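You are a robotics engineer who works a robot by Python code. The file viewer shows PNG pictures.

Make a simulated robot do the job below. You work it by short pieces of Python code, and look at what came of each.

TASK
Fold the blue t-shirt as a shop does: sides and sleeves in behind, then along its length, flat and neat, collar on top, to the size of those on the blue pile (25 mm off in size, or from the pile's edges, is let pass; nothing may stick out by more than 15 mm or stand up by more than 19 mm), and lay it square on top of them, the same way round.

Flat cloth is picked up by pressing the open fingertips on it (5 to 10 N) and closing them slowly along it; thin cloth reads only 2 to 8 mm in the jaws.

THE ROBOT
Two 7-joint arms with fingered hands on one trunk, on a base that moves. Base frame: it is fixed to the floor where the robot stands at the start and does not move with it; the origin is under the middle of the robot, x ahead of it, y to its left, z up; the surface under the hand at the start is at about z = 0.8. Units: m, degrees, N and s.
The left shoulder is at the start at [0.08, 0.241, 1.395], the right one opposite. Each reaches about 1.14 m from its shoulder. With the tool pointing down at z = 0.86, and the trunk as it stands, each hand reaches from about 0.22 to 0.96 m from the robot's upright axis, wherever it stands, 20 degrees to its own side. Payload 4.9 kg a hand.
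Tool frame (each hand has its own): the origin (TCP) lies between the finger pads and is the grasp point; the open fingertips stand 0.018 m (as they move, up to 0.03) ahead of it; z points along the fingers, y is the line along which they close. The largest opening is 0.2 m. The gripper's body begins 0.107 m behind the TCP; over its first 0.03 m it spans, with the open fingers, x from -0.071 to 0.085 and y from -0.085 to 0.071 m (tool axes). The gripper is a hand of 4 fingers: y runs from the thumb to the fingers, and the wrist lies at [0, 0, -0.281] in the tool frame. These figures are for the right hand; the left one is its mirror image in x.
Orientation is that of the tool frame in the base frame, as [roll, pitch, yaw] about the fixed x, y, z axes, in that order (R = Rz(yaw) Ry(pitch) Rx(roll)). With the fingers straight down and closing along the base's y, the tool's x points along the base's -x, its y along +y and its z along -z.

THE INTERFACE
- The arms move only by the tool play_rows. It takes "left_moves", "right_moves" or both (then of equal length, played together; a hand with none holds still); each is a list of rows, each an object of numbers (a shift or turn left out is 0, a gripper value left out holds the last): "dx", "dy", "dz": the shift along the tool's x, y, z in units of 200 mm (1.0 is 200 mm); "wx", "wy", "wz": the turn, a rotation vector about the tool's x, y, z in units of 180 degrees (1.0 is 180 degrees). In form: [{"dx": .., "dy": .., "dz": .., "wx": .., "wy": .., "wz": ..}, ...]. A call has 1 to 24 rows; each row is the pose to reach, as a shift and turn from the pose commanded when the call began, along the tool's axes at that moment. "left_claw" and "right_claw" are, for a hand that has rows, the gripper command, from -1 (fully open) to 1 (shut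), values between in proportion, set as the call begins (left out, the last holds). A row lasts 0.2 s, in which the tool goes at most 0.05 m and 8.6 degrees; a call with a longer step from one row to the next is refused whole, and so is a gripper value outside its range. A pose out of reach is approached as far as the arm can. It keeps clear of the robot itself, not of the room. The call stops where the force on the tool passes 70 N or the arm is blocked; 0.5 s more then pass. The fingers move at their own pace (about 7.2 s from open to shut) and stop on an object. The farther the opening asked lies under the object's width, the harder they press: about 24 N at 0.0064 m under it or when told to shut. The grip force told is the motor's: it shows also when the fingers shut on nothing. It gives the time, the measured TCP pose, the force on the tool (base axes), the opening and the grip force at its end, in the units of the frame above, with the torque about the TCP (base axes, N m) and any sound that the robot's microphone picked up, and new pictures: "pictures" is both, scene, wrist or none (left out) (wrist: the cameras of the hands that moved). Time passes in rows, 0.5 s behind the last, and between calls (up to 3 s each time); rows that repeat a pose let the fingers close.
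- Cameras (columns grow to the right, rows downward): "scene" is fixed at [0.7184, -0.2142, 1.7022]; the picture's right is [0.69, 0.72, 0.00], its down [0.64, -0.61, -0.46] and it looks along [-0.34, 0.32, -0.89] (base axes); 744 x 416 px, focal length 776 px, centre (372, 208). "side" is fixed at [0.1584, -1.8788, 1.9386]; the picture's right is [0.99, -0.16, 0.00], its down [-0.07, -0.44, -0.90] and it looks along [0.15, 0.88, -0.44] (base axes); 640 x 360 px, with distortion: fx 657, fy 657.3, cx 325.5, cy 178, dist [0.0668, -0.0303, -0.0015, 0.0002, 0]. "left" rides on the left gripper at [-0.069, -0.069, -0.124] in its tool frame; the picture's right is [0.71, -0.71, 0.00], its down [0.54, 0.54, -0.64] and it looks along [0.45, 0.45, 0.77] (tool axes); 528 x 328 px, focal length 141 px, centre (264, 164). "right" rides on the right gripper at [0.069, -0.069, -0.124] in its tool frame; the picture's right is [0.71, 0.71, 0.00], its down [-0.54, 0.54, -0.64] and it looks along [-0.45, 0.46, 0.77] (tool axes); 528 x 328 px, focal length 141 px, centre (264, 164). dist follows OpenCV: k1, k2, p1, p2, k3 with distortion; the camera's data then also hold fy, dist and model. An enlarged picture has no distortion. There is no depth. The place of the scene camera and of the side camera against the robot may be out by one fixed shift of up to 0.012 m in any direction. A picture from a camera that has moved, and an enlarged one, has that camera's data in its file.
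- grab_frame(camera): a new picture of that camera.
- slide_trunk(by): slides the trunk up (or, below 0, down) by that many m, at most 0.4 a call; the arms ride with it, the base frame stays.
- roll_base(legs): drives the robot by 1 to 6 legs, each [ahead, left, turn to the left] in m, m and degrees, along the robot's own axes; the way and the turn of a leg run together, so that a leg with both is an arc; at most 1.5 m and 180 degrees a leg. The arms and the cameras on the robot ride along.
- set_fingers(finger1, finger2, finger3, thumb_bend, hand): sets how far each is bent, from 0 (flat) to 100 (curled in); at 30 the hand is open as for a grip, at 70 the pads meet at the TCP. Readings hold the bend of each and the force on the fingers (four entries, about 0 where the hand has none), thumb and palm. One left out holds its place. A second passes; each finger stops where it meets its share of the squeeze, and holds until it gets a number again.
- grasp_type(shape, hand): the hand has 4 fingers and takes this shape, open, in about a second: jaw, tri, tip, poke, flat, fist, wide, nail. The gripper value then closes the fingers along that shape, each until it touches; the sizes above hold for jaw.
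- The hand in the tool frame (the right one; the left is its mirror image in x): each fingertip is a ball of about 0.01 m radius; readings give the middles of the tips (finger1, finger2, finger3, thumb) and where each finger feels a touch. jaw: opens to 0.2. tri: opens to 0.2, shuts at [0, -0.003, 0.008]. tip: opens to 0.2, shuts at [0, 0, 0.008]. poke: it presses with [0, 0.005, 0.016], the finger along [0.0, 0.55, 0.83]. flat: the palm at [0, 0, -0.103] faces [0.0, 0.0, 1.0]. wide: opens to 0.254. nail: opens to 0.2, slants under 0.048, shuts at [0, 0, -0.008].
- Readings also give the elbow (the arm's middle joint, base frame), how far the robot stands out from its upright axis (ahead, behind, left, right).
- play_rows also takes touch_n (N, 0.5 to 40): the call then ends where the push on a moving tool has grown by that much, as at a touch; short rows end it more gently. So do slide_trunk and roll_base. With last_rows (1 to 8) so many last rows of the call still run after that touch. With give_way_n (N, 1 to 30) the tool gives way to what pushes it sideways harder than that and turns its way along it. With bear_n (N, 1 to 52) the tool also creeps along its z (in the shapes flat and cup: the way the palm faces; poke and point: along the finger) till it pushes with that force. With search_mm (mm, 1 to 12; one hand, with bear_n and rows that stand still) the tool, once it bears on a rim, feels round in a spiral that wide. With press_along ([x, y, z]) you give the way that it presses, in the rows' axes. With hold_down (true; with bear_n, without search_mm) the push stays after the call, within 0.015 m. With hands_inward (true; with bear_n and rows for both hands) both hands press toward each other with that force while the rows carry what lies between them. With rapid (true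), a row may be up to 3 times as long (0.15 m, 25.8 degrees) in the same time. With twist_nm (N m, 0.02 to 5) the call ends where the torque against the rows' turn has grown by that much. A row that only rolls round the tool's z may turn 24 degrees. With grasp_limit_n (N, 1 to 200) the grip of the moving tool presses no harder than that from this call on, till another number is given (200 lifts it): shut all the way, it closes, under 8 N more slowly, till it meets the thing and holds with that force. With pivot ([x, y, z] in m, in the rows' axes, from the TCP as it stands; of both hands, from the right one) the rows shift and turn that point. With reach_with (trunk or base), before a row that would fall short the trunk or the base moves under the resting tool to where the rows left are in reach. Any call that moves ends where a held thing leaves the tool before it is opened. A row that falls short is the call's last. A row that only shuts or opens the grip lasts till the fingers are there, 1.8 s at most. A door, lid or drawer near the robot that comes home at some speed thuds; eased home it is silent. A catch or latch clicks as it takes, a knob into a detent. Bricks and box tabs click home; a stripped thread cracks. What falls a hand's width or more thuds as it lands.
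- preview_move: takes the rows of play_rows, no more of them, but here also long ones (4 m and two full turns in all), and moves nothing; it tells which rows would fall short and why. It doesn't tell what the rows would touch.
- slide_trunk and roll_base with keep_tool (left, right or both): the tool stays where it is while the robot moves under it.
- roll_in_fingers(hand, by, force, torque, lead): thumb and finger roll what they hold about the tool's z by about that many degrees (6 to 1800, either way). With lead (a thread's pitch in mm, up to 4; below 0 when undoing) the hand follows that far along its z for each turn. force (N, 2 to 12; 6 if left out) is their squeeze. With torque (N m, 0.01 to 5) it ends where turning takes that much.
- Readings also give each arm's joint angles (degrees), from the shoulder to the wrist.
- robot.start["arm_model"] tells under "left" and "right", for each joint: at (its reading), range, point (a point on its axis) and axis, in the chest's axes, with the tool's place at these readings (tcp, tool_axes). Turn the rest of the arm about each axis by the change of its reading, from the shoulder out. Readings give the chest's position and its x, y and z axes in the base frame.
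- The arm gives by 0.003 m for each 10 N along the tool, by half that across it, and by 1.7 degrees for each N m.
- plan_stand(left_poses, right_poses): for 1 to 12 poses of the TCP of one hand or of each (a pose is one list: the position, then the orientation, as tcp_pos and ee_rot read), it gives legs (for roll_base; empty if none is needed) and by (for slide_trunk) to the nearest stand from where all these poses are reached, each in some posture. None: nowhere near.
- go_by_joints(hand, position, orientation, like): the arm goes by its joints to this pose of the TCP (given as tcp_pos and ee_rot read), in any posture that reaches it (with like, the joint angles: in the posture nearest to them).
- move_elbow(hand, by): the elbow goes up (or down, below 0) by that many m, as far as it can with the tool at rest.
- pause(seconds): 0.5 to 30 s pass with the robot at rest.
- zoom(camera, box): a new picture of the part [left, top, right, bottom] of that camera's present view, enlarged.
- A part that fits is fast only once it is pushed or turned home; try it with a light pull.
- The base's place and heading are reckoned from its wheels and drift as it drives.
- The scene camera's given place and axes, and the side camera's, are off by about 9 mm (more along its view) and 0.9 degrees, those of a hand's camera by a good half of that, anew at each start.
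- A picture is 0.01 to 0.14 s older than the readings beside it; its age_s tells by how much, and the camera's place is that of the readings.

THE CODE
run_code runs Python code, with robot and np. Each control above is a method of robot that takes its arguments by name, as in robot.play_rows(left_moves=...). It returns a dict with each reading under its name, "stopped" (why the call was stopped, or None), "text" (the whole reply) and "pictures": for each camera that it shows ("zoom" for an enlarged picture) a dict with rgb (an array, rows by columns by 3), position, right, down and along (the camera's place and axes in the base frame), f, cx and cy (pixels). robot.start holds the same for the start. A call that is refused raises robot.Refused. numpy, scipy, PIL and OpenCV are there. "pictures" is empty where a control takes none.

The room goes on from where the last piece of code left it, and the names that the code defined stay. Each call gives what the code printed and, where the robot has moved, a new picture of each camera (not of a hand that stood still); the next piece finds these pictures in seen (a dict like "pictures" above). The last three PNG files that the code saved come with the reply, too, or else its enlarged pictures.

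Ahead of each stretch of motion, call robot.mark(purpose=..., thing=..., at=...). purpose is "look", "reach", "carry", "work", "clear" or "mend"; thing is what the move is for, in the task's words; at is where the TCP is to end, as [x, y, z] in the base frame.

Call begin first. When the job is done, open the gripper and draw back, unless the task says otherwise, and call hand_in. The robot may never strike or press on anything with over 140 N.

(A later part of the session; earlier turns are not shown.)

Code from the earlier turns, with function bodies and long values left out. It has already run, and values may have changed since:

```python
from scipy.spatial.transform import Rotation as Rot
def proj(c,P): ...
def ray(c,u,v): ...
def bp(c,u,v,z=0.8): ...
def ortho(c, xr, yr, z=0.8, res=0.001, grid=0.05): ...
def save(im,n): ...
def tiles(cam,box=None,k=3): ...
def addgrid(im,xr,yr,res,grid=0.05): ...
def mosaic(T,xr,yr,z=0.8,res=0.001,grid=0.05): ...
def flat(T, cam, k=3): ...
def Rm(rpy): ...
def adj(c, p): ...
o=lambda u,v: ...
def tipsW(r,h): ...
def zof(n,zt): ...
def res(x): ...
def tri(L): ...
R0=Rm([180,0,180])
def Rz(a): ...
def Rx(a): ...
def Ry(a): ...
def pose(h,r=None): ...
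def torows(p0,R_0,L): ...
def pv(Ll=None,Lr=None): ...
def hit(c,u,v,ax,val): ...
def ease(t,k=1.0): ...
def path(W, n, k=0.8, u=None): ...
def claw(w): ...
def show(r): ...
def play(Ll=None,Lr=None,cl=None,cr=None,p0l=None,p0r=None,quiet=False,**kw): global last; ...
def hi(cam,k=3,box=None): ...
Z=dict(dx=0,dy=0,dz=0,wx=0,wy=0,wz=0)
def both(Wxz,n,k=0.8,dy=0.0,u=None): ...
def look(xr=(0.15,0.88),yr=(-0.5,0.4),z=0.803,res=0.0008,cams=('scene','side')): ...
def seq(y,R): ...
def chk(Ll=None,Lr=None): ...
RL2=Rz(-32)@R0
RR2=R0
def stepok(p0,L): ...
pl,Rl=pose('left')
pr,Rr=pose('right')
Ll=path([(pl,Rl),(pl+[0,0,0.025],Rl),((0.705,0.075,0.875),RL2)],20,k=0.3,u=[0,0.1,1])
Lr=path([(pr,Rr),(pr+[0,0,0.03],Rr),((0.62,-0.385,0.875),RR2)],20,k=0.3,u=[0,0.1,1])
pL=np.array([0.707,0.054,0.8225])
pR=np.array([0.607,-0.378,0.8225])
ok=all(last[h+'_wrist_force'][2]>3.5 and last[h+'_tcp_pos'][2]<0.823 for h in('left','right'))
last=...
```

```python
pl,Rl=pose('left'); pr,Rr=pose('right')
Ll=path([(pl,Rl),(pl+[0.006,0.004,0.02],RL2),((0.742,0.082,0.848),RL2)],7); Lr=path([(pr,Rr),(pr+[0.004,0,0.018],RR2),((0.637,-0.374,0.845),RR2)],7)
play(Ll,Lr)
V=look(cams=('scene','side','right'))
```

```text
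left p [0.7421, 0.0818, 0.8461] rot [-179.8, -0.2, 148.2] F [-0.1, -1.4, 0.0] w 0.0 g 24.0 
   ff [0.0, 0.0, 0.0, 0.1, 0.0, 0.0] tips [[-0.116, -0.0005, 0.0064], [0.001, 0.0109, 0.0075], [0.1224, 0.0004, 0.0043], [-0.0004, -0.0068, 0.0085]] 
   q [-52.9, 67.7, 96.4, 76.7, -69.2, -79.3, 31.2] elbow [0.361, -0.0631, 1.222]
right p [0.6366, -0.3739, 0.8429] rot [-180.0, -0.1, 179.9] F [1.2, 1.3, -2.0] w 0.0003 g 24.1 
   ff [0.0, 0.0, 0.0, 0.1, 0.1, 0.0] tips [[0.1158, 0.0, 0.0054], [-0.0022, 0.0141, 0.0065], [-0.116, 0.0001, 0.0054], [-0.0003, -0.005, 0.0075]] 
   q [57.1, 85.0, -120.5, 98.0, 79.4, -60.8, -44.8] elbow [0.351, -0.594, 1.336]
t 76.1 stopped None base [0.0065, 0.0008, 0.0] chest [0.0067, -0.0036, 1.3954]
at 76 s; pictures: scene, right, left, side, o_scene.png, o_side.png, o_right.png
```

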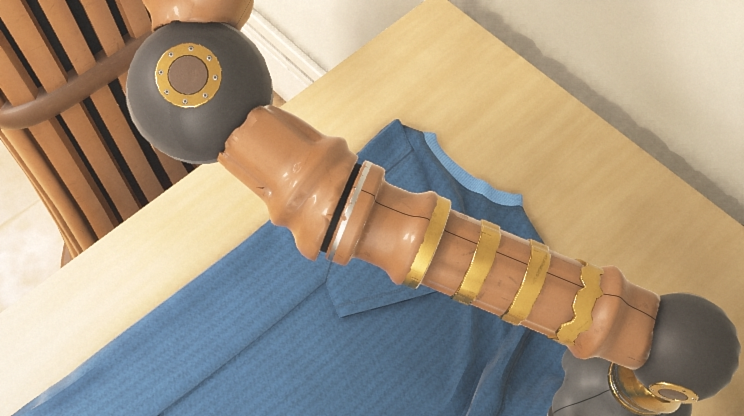

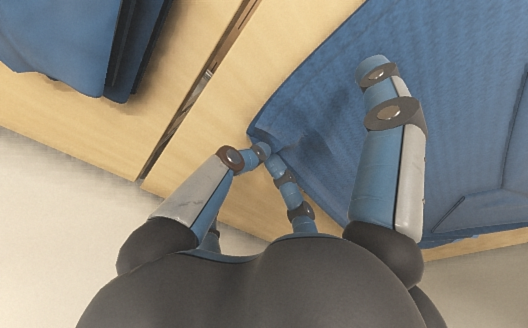

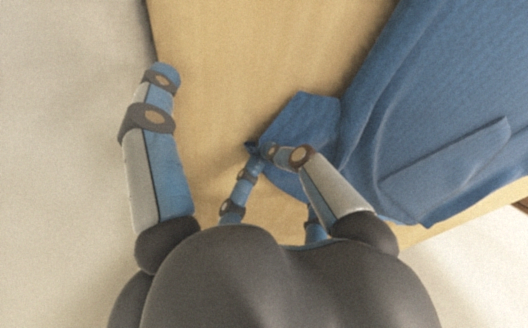

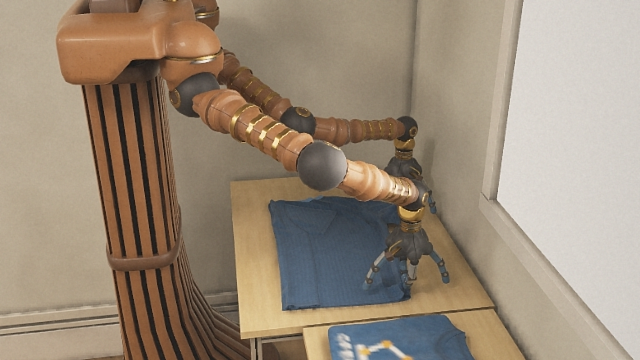

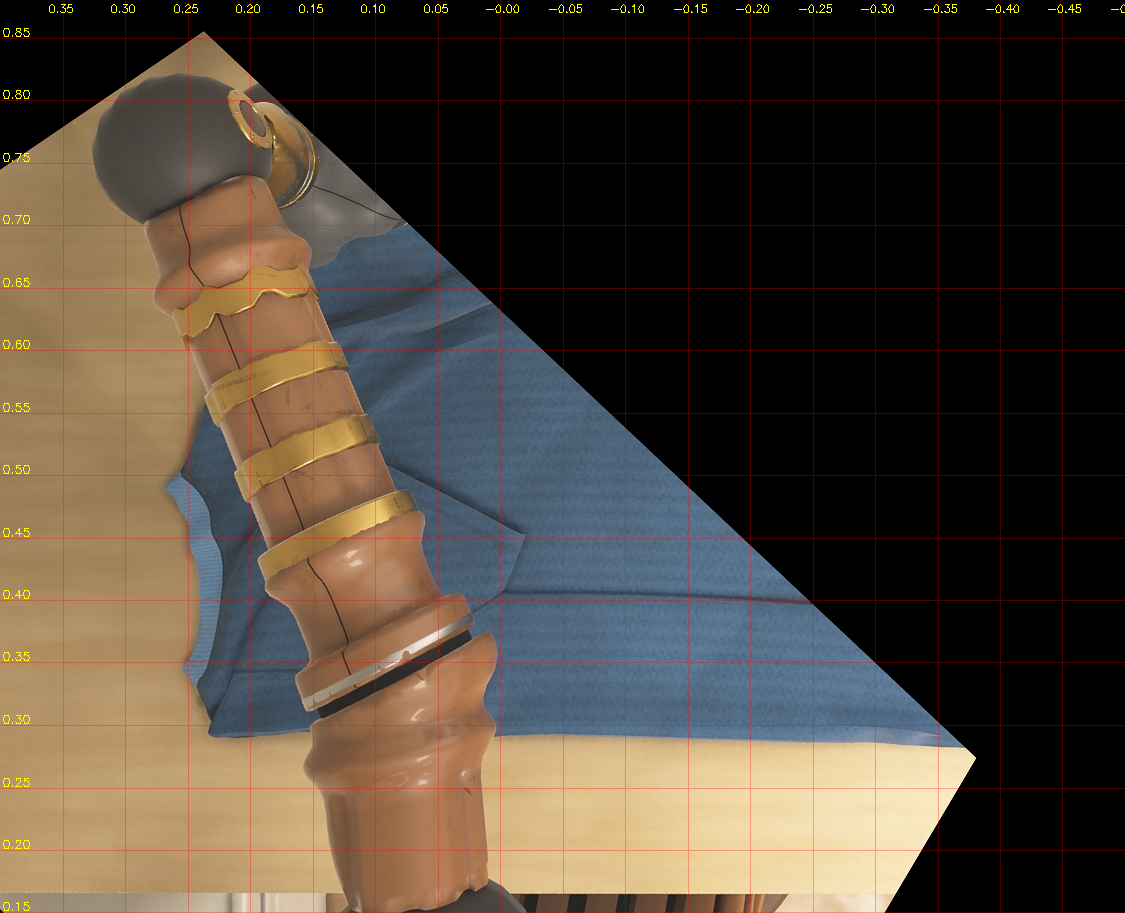

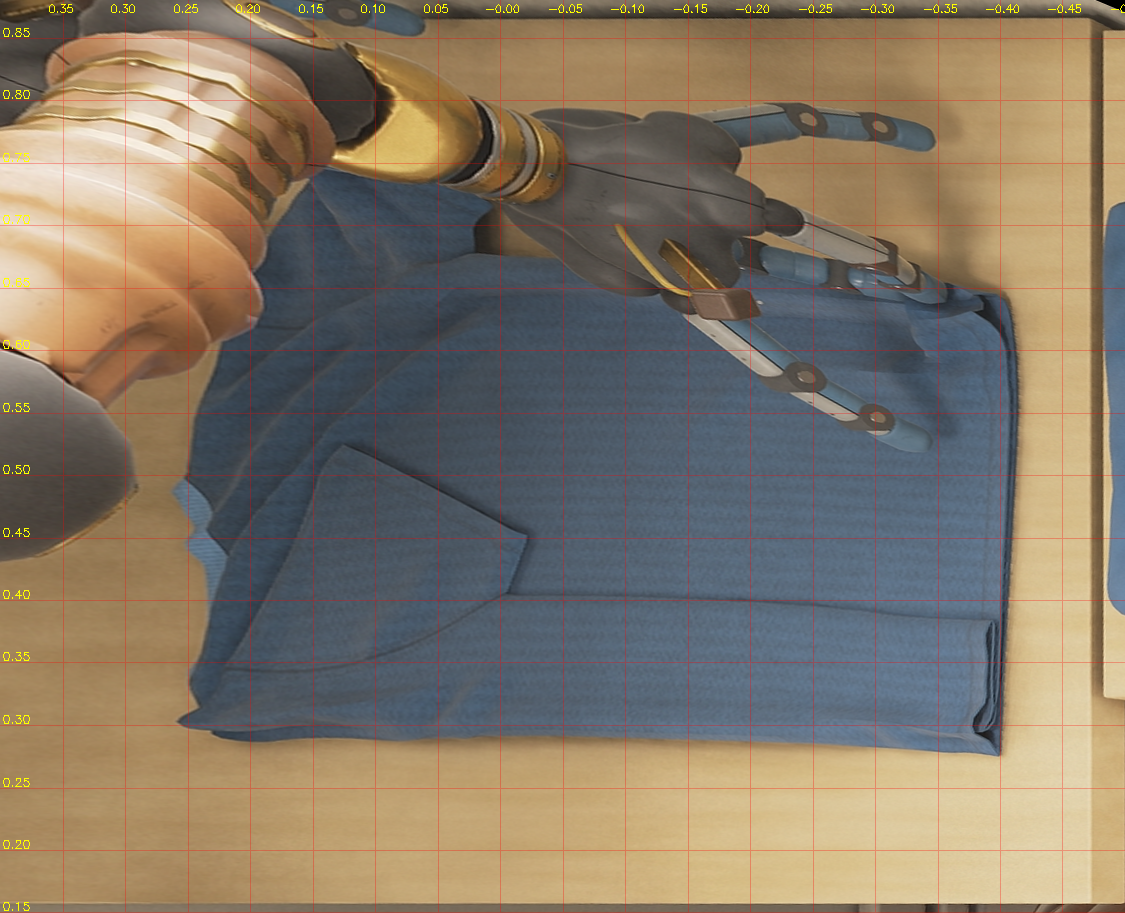

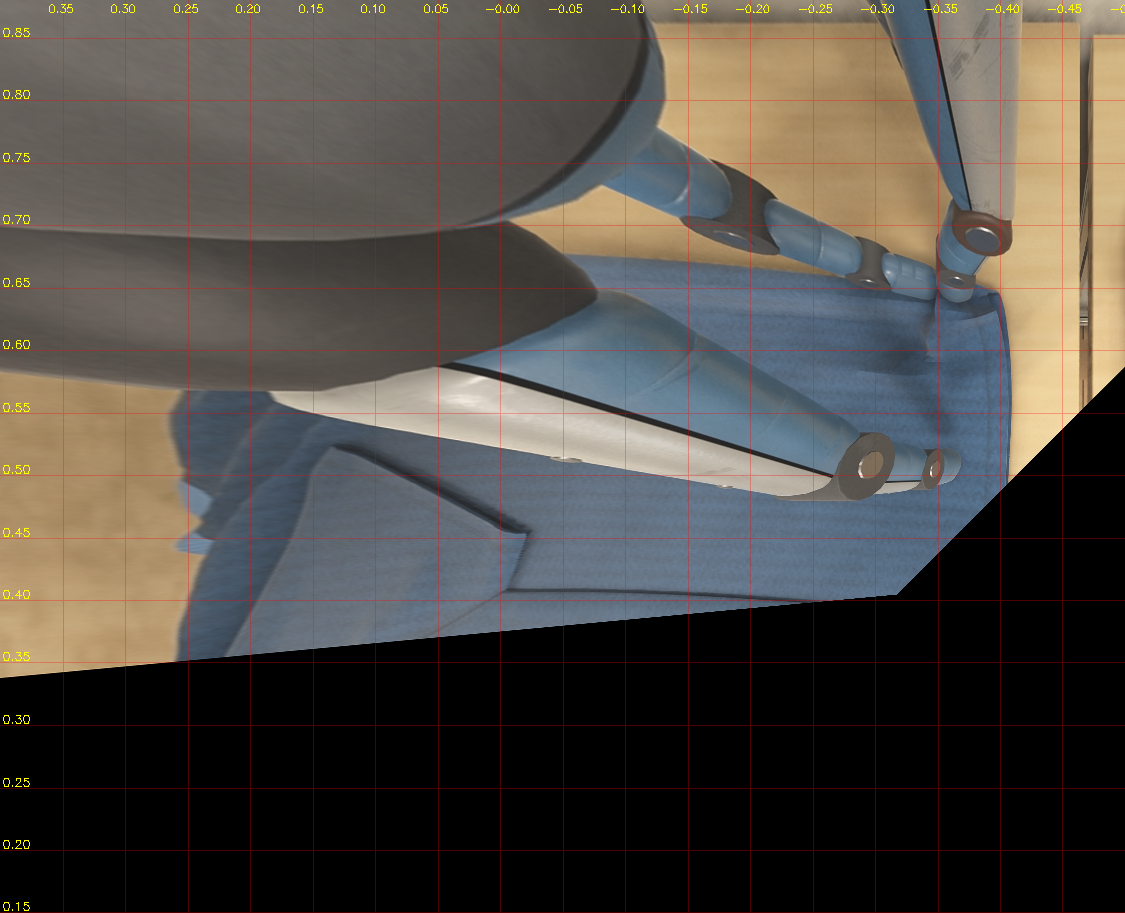

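```python
robot.mark(purpose='work',thing='blue t-shirt: fold the second side and sleeve in',at=[0.40,0.085,0.845])
n=22; pl,Rl=pose('left'); pr,Rr=pose('right')
eL=np.array([0.400,0.086,0.848]); eR=np.array([0.477,-0.370,0.842])
Ll=[];Lr=[]
for i in range(1,n+1):
    s=ease(i/n,0.7); c=(1-np.cos(np.pi*s))/2; h=np.sin(np.pi*s)
    Ll.append((pl+(eL-pl)*c+[0,0,0.118*h],Rz(-32+62*c)@R0)); Lr.append((pr+(eR-pr)*c+[0,0,0.047*h],R0))
print(stepok((pl,Rl),Ll))
if chk(Ll,Lr):
    play(Ll,Lr)
    V=look(cams=('scene','side','right'))
```

```text
(np.float64(0.03278910170324549), np.float64(5.926650352910755))
every row is in reach

left p [0.3992, 0.0866, 0.8479] rot [179.9, 0.0, -149.9] F [-0.3, -1.4, 0.6] w 0.0 g 24.1 
   ff [0.0, 0.0, 0.1, 0.0, 0.0, 0.0] tips [[-0.116, -0.0005, 0.0064], [-0.0015, 0.0111, 0.0081], [0.1224, 0.0004, 0.0043], [-0.0004, -0.0068, 0.0085]] 
   q [-93.9, 69.7, 121.9, 130.0, -53.6, -81.0, 75.1] elbow [0.087, -0.172, 1.218]
right p [0.4768, -0.3708, 0.8418] rot [-180.0, -0.2, 179.9] F [0.2, 1.5, 1.4] w 0.0003 g 23.8 
   ff [0.0, 0.0, 0.0, 0.0, 0.1, 0.1] tips [[0.1158, 0.0, 0.0054], [-0.0022, 0.0141, 0.0065], [-0.116, 0.0001, 0.0054], [-0.0003, -0.005, 0.0075]] 
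   q [69.4, 87.7, -128.5, 121.4, 65.3, -59.5, -30.2] elbow [0.267, -0.647, 1.35]
t 81.7 stopped None base [0.0065, 0.0008, 0.0] chest [0.0038, -0.0042, 1.394]
at 82 s; pictures: scene, right, left, side, o_scene.png, o_side.png, o_right.png
```

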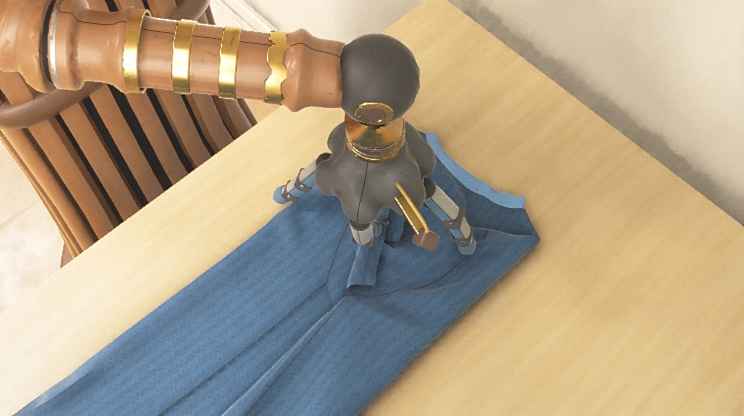

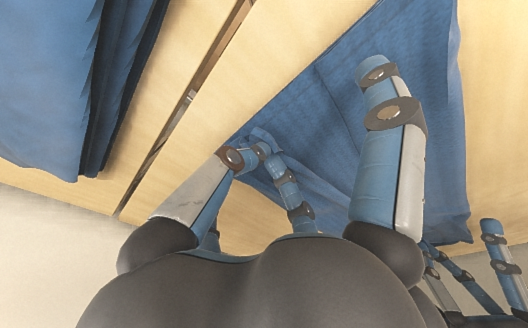

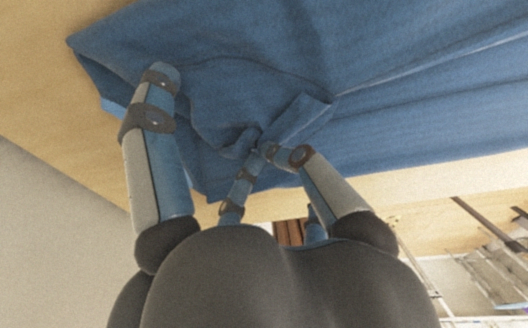

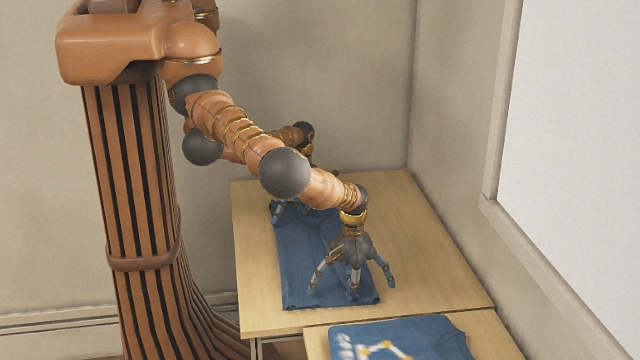

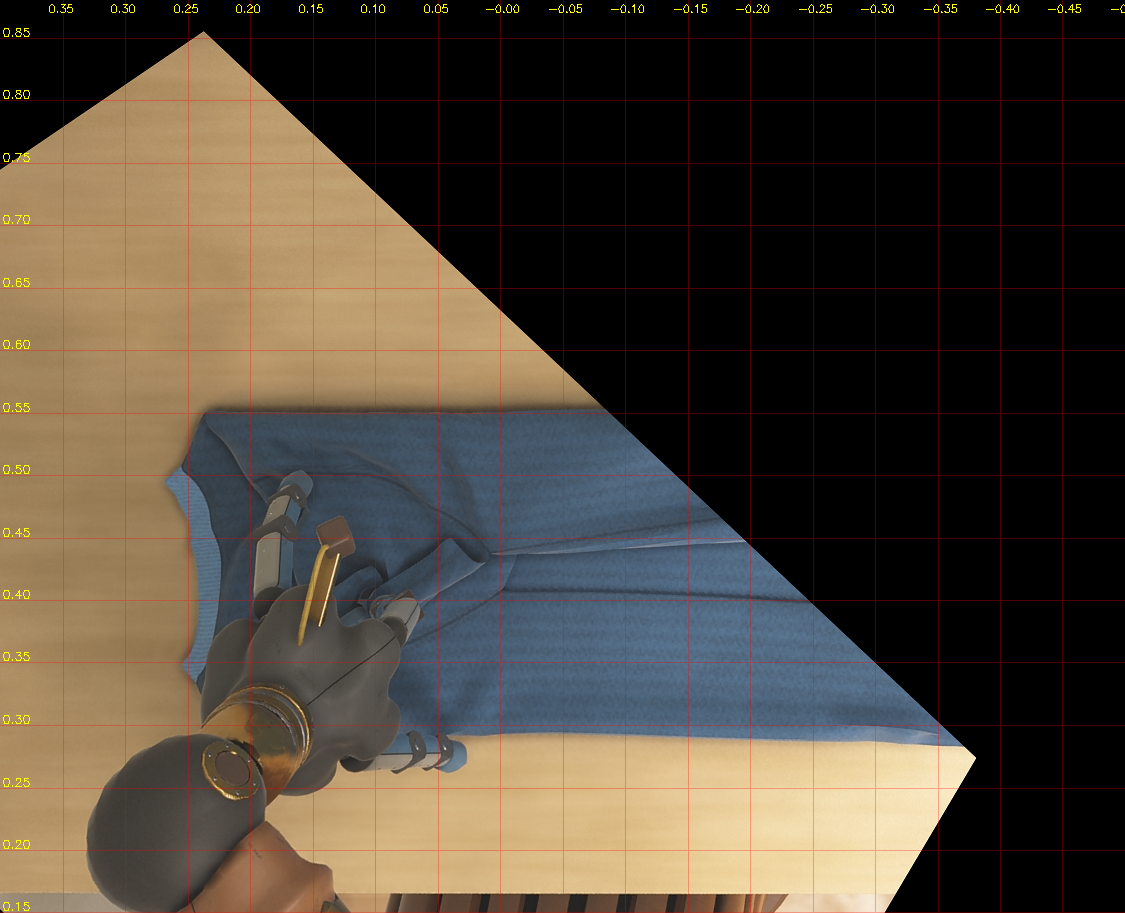

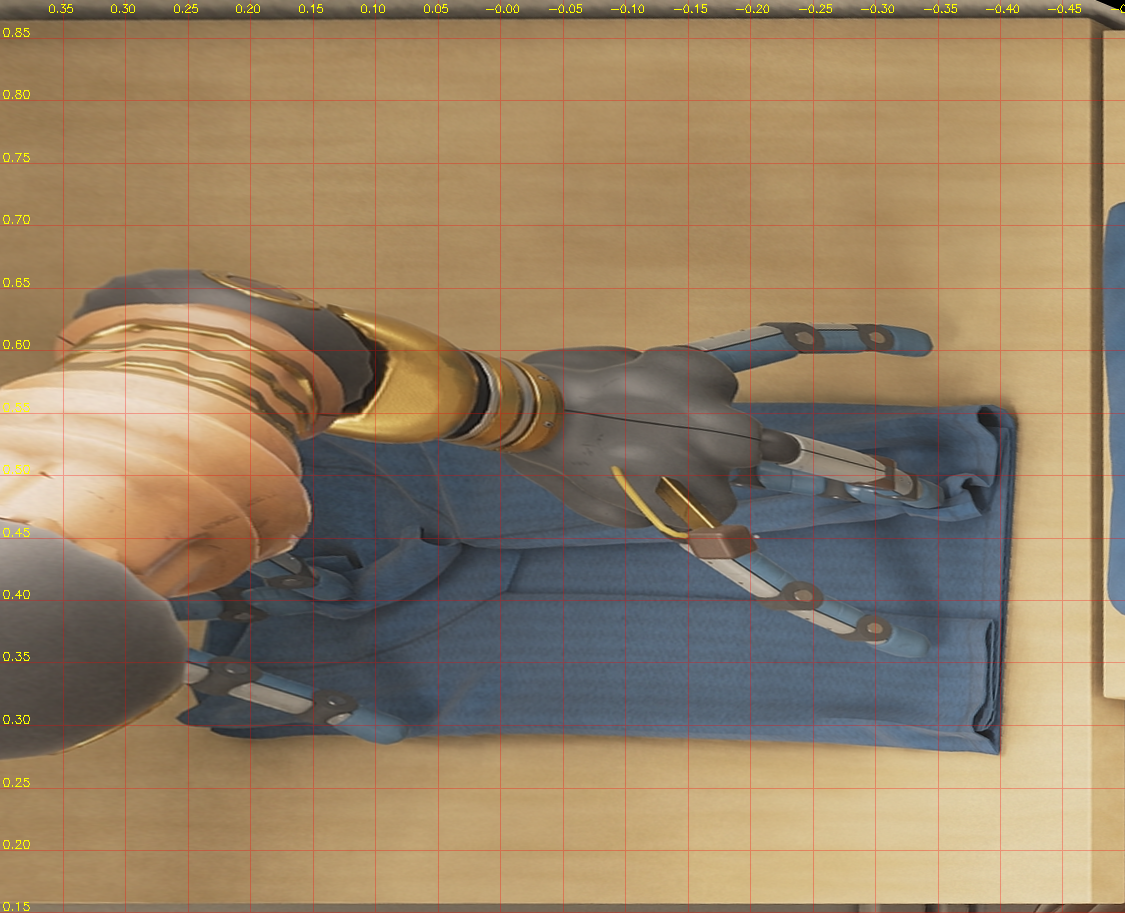

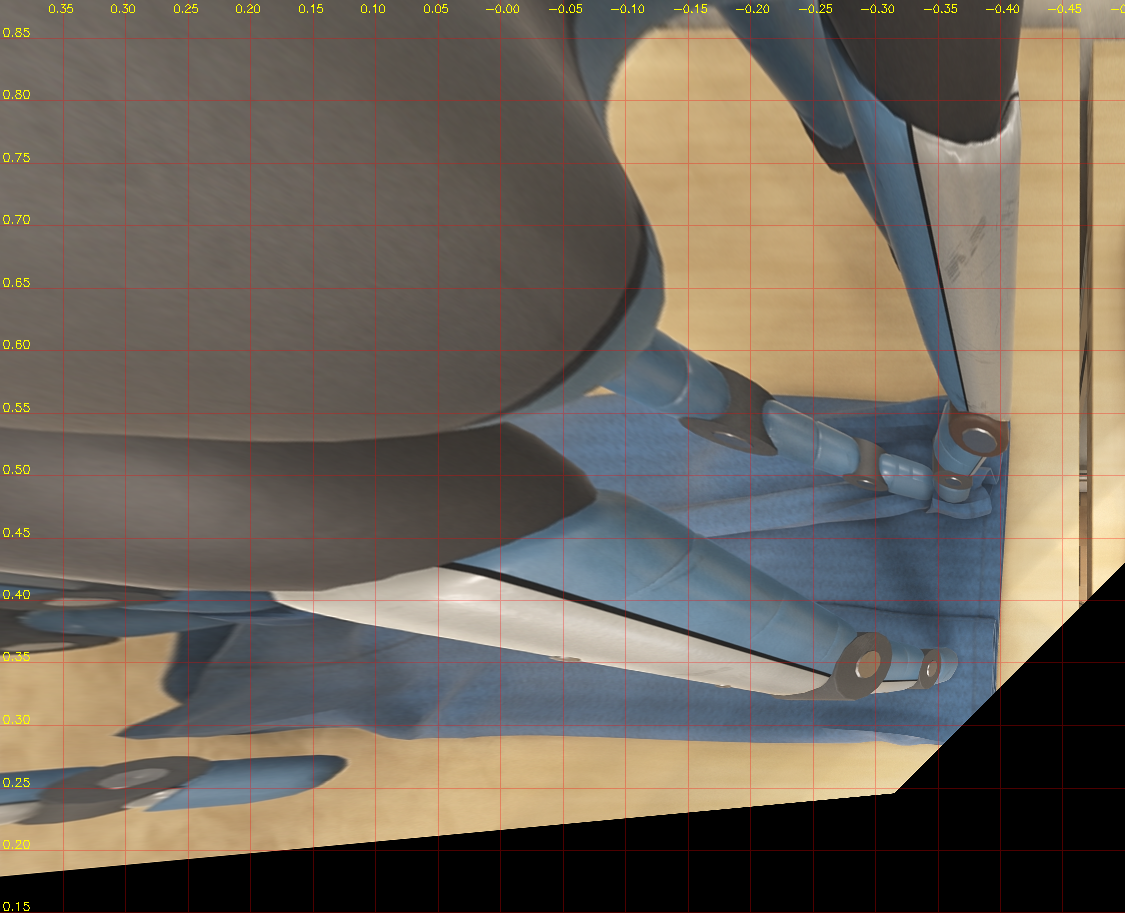

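```python
a=robot.zoom(camera='scene',box=[310,170,500,320]); b=robot.zoom(camera='left',box=[170,60,370,210]); c=robot.zoom(camera='right',box=[200,100,360,220])
```

```text
at 82 s; pictures: 338_zoom.png, 339_zoom.png, 340_zoom.png
```

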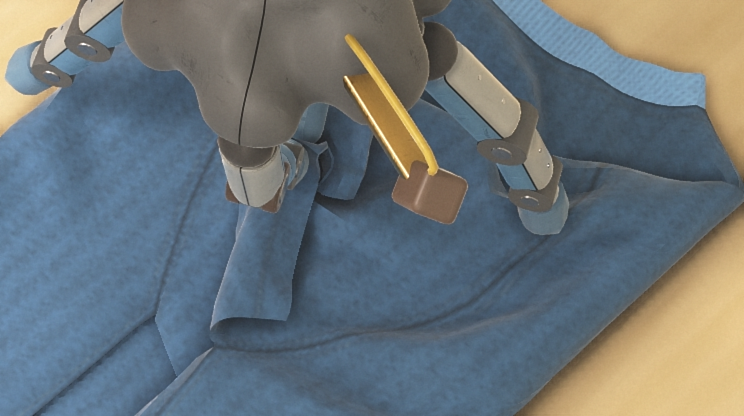

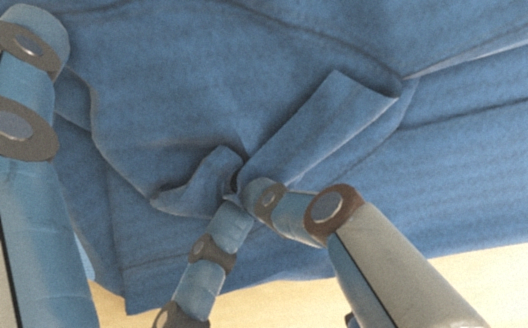

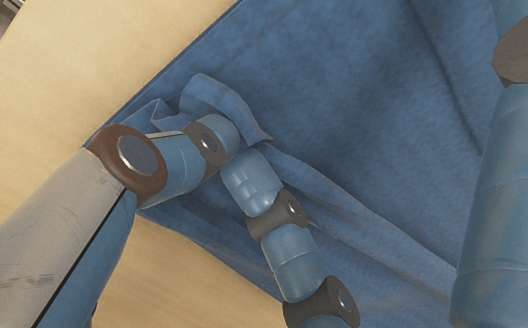

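```python
robot.mark(purpose='work',thing='blue t-shirt: set the second side down and spread its edge',at=[0.40,0.086,0.837])
pl,Rl=pose('left'); pr,Rr=pose('right')
Ll=[(pl+[0,0,-0.006],Rl)]+[(np.r_[pl[:2],0.837],Rl)]*7; Lr=[(pr+[-0.001,0,-0.006],Rr)]+[(np.r_[pr[0]-0.002,pr[1],0.830],Rr)]*7
play(Ll,Lr,claw(0.055),claw(0.035))
a=robot.zoom(camera='scene',box=[310,170,500,320]); b=robot.zoom(camera='left',box=[170,60,370,210]); c=robot.zoom(camera='right',box=[200,100,360,220])
```

```text
left p [0.4002, 0.0868, 0.8364] rot [179.9, 0.0, -149.9] F [0.3, -0.3, 1.4] w 0.0554 g 0.1 
   ff [0.0, 0.0, 0.0, 0.0, 0.1, 0.1] tips [[-0.144, -0.0006, -0.0122], [-0.0004, 0.0356, 0.0088], [0.1449, 0.0, -0.012], [0.0008, -0.0375, 0.0077]] 
   q [-93.7, 69.0, 122.9, 128.8, -52.6, -80.2, 75.5] elbow [0.088, -0.17, 1.213]
right p [0.4751, -0.3711, 0.8306] rot [-180.0, -0.2, 179.9] F [0.7, 1.7, -0.2] w 0.0356 g 0.2 
   ff [0.2, 0.1, 0.0, 0.1, 0.0, 0.0] tips [[0.146, -0.0001, -0.0128], [0.0004, 0.0271, 0.0084], [-0.1466, -0.0002, -0.0126], [0.0006, -0.0275, 0.0079]] 
   q [69.4, 86.7, -129.3, 120.6, 64.2, -59.2, -30.2] elbow [0.267, -0.646, 1.342]
t 83.9 stopped None base [0.0065, 0.0008, 0.0] chest [0.0038, -0.0042, 1.394]
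at 84 s; pictures: scene, right, left, side, 342_zoom.png, 343_zoom.png, 344_zoom.png
```

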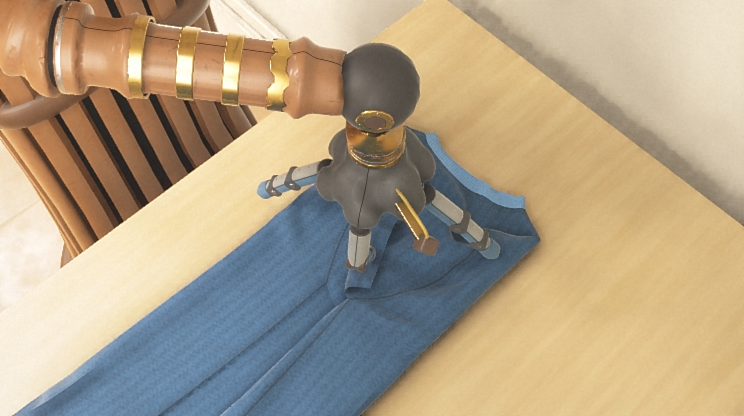

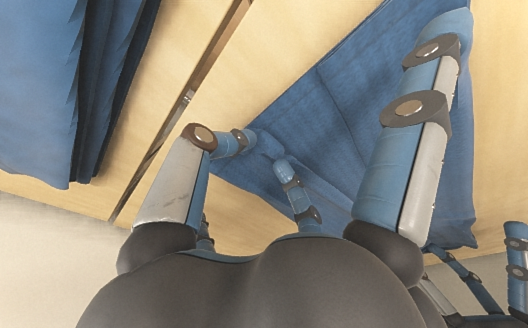

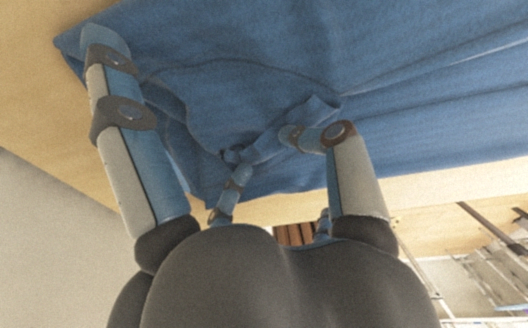

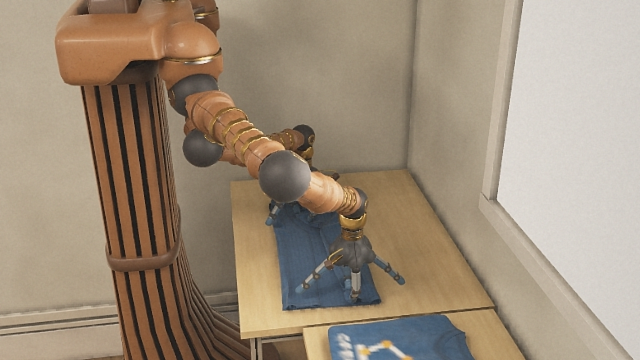

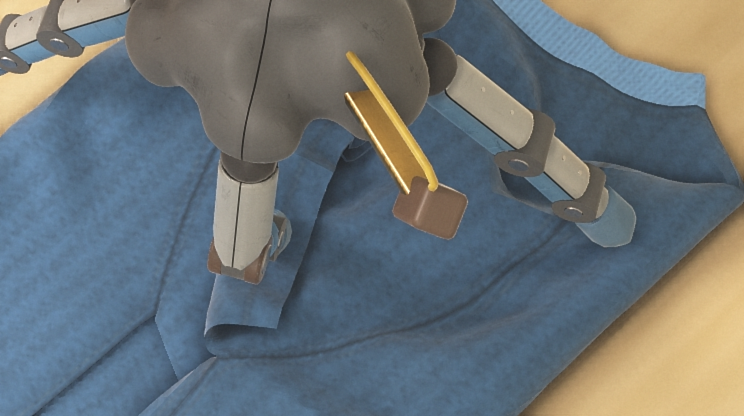

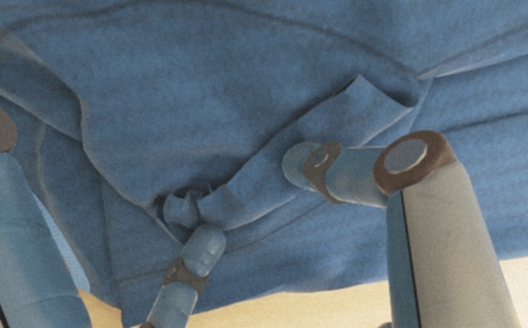

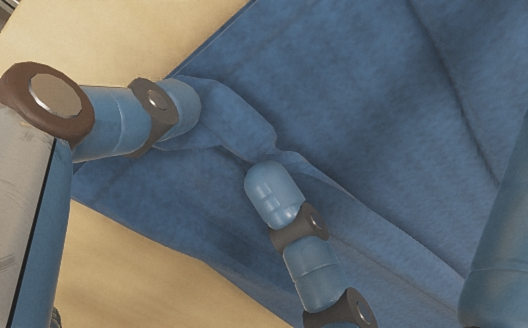

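```python
robot.mark(purpose='work',thing='blue t-shirt: stroke the sleeve end flat and lift off',at=[0.37,0.06,0.92])
pl,Rl=pose('left'); pr,Rr=pose('right')
d=np.array([-0.88,-0.47,0])
Ll=[(np.r_[(pl+d*s)[:2],z],Rl) for s,z in [(0.002,0.833),(0.010,0.832),(0.02,0.832),(0.03,0.832),(0.04,0.832),(0.05,0.833),(0.058,0.838),(0.062,0.852),(0.058,0.872),(0.048,0.895),(0.036,0.912),(0.028,0.92)]]
Lr=path([(pr,Rr),(pr+[-0.012,0,0.004],Rr),(pr+[-0.018,0,0.04],Rr),(pr+[-0.02,0,0.10],Rr)],12)
if chk(Ll,Lr):
    play(Ll,Lr)
    a=robot.zoom(camera='scene',box=[280,130,560,340]); b=robot.zoom(camera='left',box=[150,40,390,220]); c=robot.zoom(camera='side',box=[260,190,420,320])
```

```text
every row is in reach

left p [0.3753, 0.0738, 0.9202] rot [179.9, -0.1, -149.9] F [-2.5, 0.7, 0.4] w 0.0554 g 0.0 
   ff [0.0, 0.0, 0.0, 0.0, 0.0, 0.1] tips [[-0.1461, -0.0004, -0.0132], [-0.0005, 0.0371, 0.009], [0.146, -0.0006, -0.0121], [0.0008, -0.0375, 0.0077]] 
   q [-97.1, 76.4, 116.9, 138.0, -60.7, -83.1, 74.2] elbow [0.063, -0.191, 1.272]
right p [0.4553, -0.3704, 0.9301] rot [-180.0, -0.2, 179.9] F [0.0, 0.7, 0.5] w 0.0356 g 0.0 
   ff [0.0, 0.0, 0.1, 0.0, 0.0, 0.1] tips [[0.146, -0.0001, -0.0128], [0.0004, 0.0271, 0.0084], [-0.1466, -0.0002, -0.0126], [0.0006, -0.0275, 0.0079]] 
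   q [73.4, 95.6, -122.3, 131.0, 71.8, -62.5, -29.4] elbow [0.241, -0.66, 1.417]
t 86.7 stopped None base [0.0065, 0.0008, 0.0] chest [0.0037, -0.0043, 1.3949]
at 87 s; pictures: scene, right, left, side, 348_zoom.png, 349_zoom.png, 350_zoom.png
```

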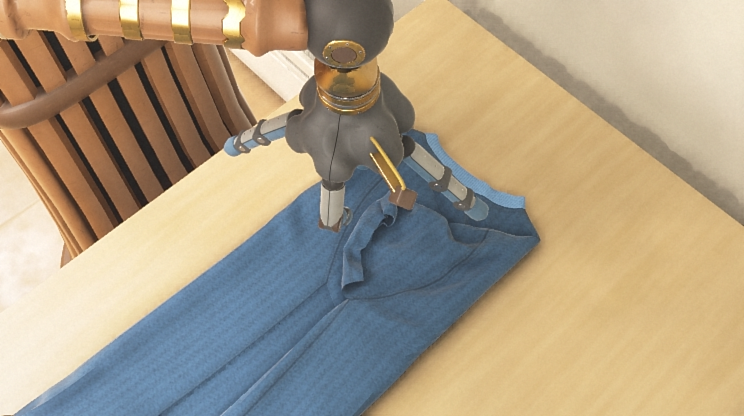

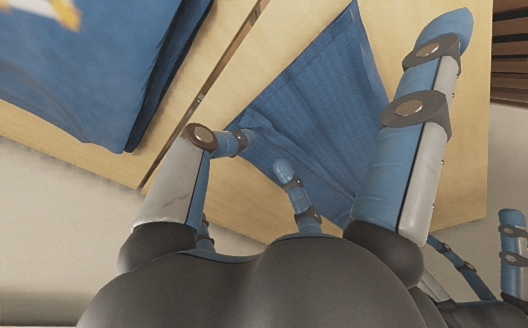

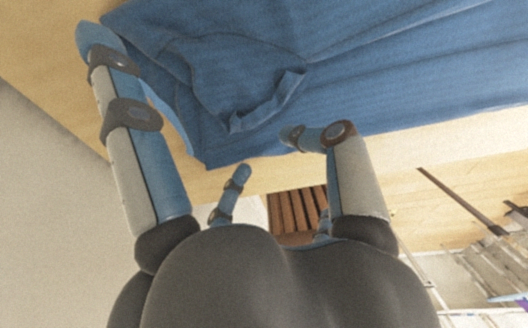

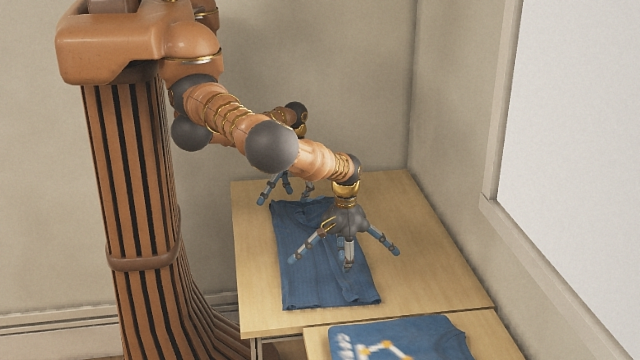

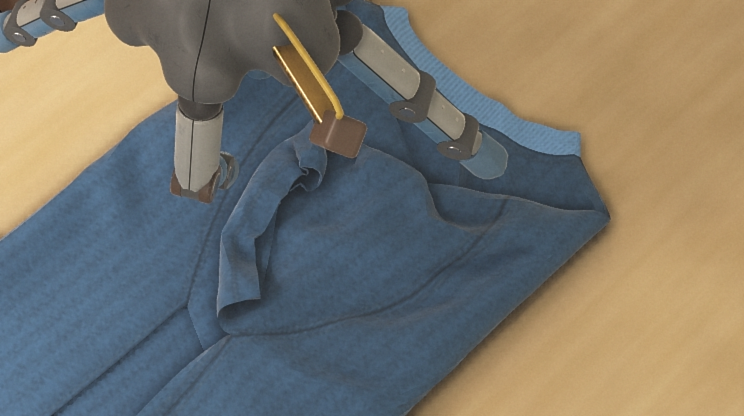

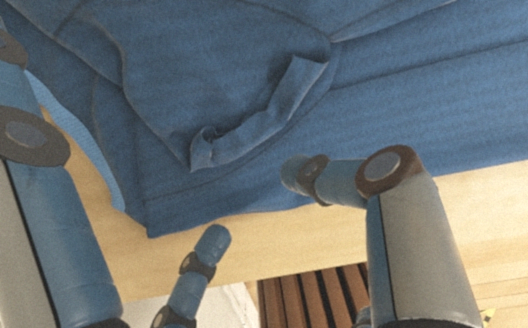

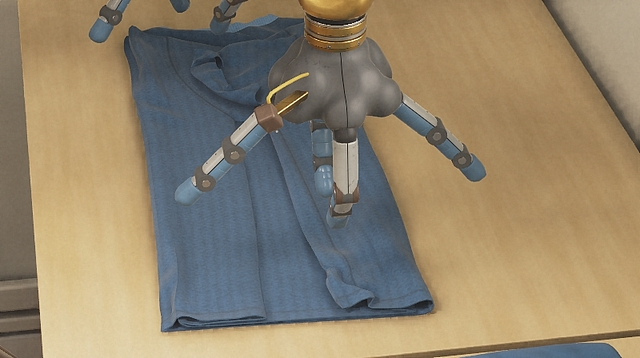

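```python
V=dict(scene=hi('scene',4,[230,120,570,416]),side=hi('side',5,[255,190,400,325]),left=hi('left',4,[90,0,400,190]),right=hi('right',4,[200,0,420,240]))
def trio(V,keys,xr,yr,z,res,name):
    save(np.vstack([ortho(V[k],xr,yr,z=z,res=res) for k in keys]),name)
trio(V,['scene','left'],(0.26,0.6),(-0.2,0.3),0.812,0.0005,'a.png')
trio(V,['side','right'],(0.24,0.6),(-0.46,0.3),0.808,0.0007,'b.png')
save(V['side']['rgb'][950:1630,1275:2000],'c.png')
```

```text
at 87 s; pictures: a.png, b.png, c.png
```

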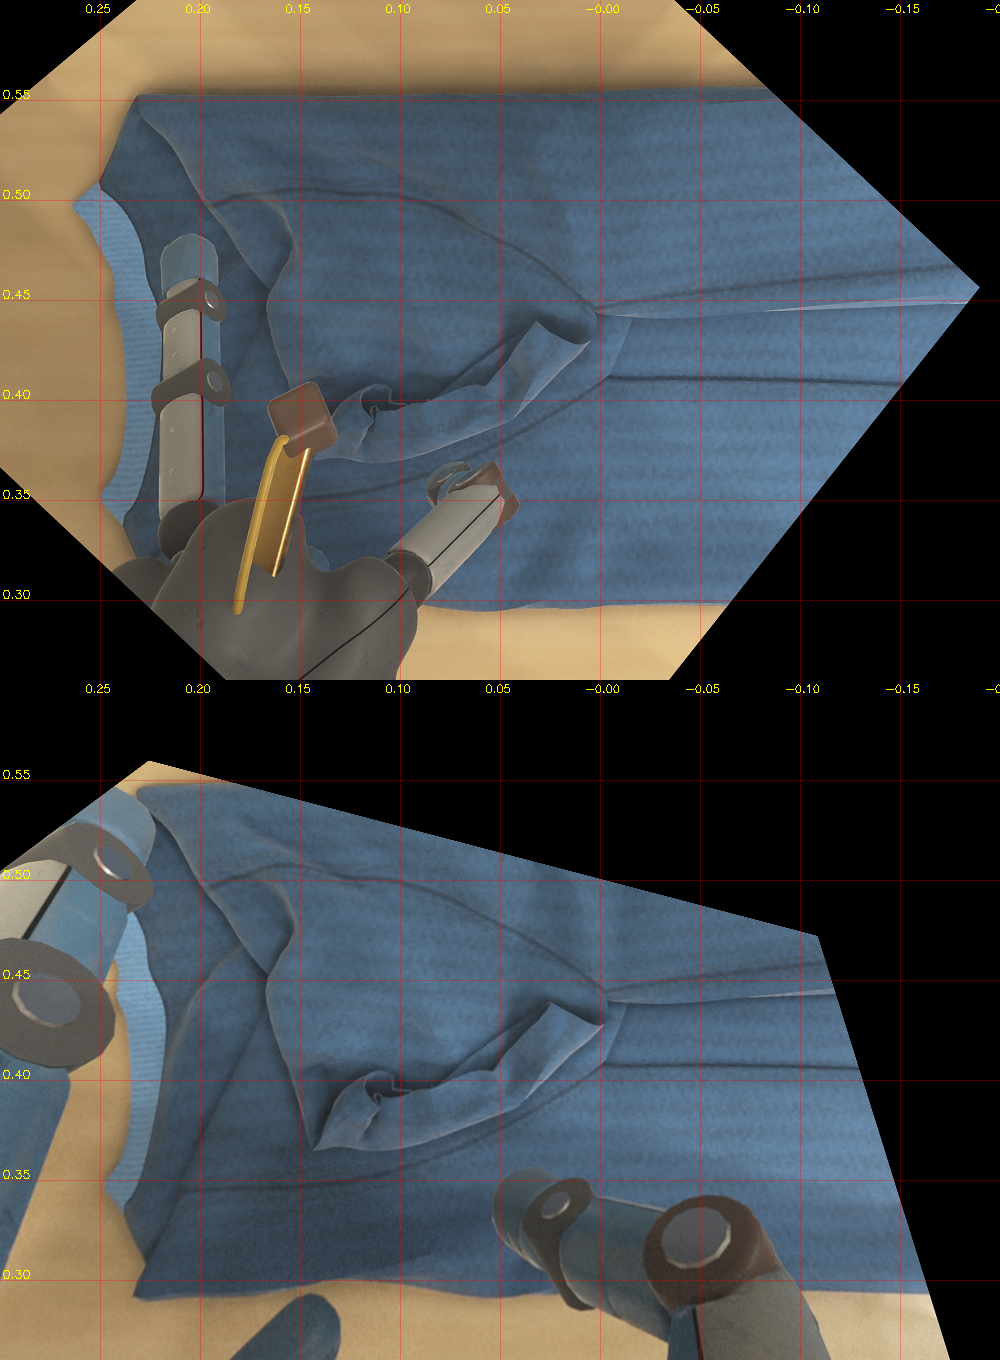

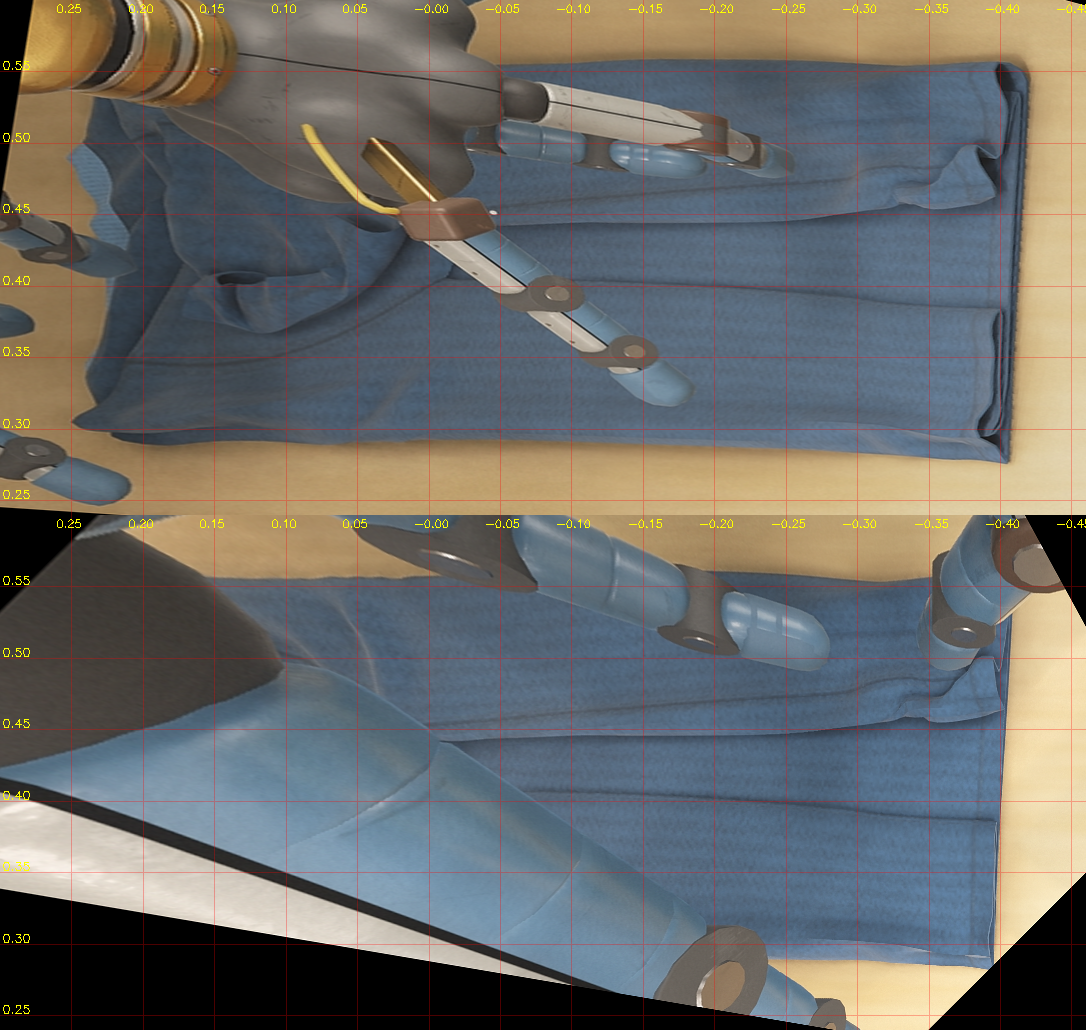

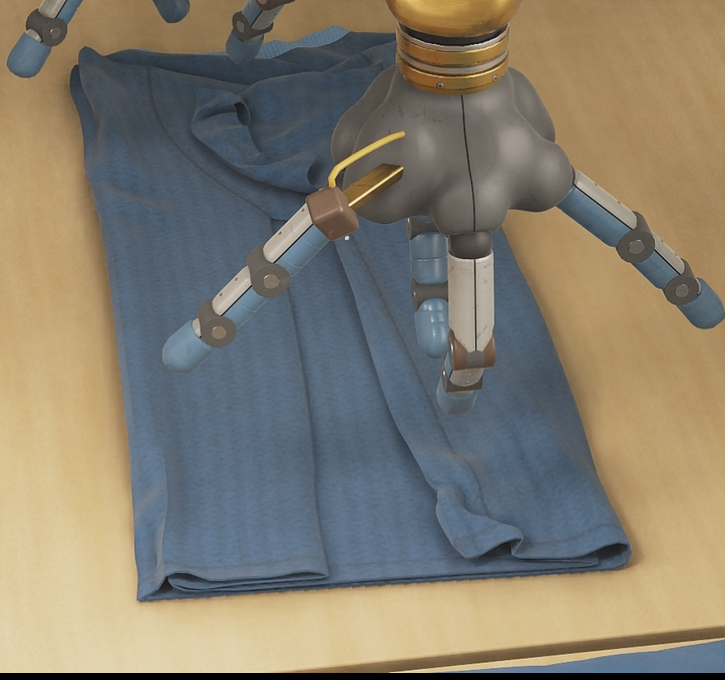

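```python
robot.mark(purpose='work',thing='blue t-shirt: smooth the turned-back sleeve end',at=[0.362,0.062,0.832])
RS=Rz(28)@R0
s0=np.array([0.440,0.085,0.832]); s1=np.array([0.362,0.064,0.831])
La=path([pose('left'),((0.43,0.083,0.87),RS),(s0,RS)],8)
Lb=[(s0+(s1-s0)*i/10,RS) for i in range(1,11)]+[(s1+[-0.006,-0.001,0.006],RS),(s1+[-0.004,0,0.025],RS),(s1+[0.008,0.002,0.05],RS),(s1+[0.025,0.004,0.07],RS),(s1+[0.035,0.005,0.08],RS)]
if chk(La+Lb):
    play(La,None,claw(0.04),quiet=True); print(last['left_tcp_pos'],last['left_wrist_force'],last['left_width'])
    play(Lb,None,claw(0.082))
    a=robot.zoom(camera='scene',box=[280,130,560,340]); b=robot.zoom(camera='left',box=[150,40,390,220]); c=robot.zoom(camera='side',box=[260,190,380,270])
```

```text
every row is in reach

[0.4398, 0.0846, 0.8321] [0.2, -0.9, 0.0] 0.0393
left p [0.3971, 0.0693, 0.9112] rot [180.0, 0.1, -151.9] F [1.3, 0.0, -1.1] w 0.0812 g 0.1 
   ff [0.0, 0.1, 0.1, 0.0, 0.0, 0.0] tips [[-0.1461, -0.0004, -0.0132], [0.0006, 0.0512, 0.0079], [0.1432, -0.0003, -0.0102], [-0.0006, -0.0504, 0.009]] 
   q [-94.8, 75.9, 116.2, 134.7, -61.2, -82.3, 72.9] elbow [0.081, -0.19, 1.267]
right p [0.4552, -0.3708, 0.9303] rot [-180.0, -0.2, 179.9] F [0.4, 0.5, -0.2] w 0.0356 g 0.1 
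   ff [0.0, 0.0, 0.0, 0.0, 0.0, 0.1] tips [[0.146, -0.0001, -0.0128], [0.0004, 0.0271, 0.0084], [-0.1466, -0.0002, -0.0126], [0.0006, -0.0275, 0.0079]] 
   q [73.5, 95.7, -122.2, 131.0, 71.9, -62.5, -29.5] elbow [0.24, -0.66, 1.417]
t 92.2 stopped None base [0.0065, 0.0008, 0.0] chest [0.0037, -0.0043, 1.3941]
at 92 s; pictures: scene, left, side, 384_zoom.png, 385_zoom.png, 386_zoom.png
```

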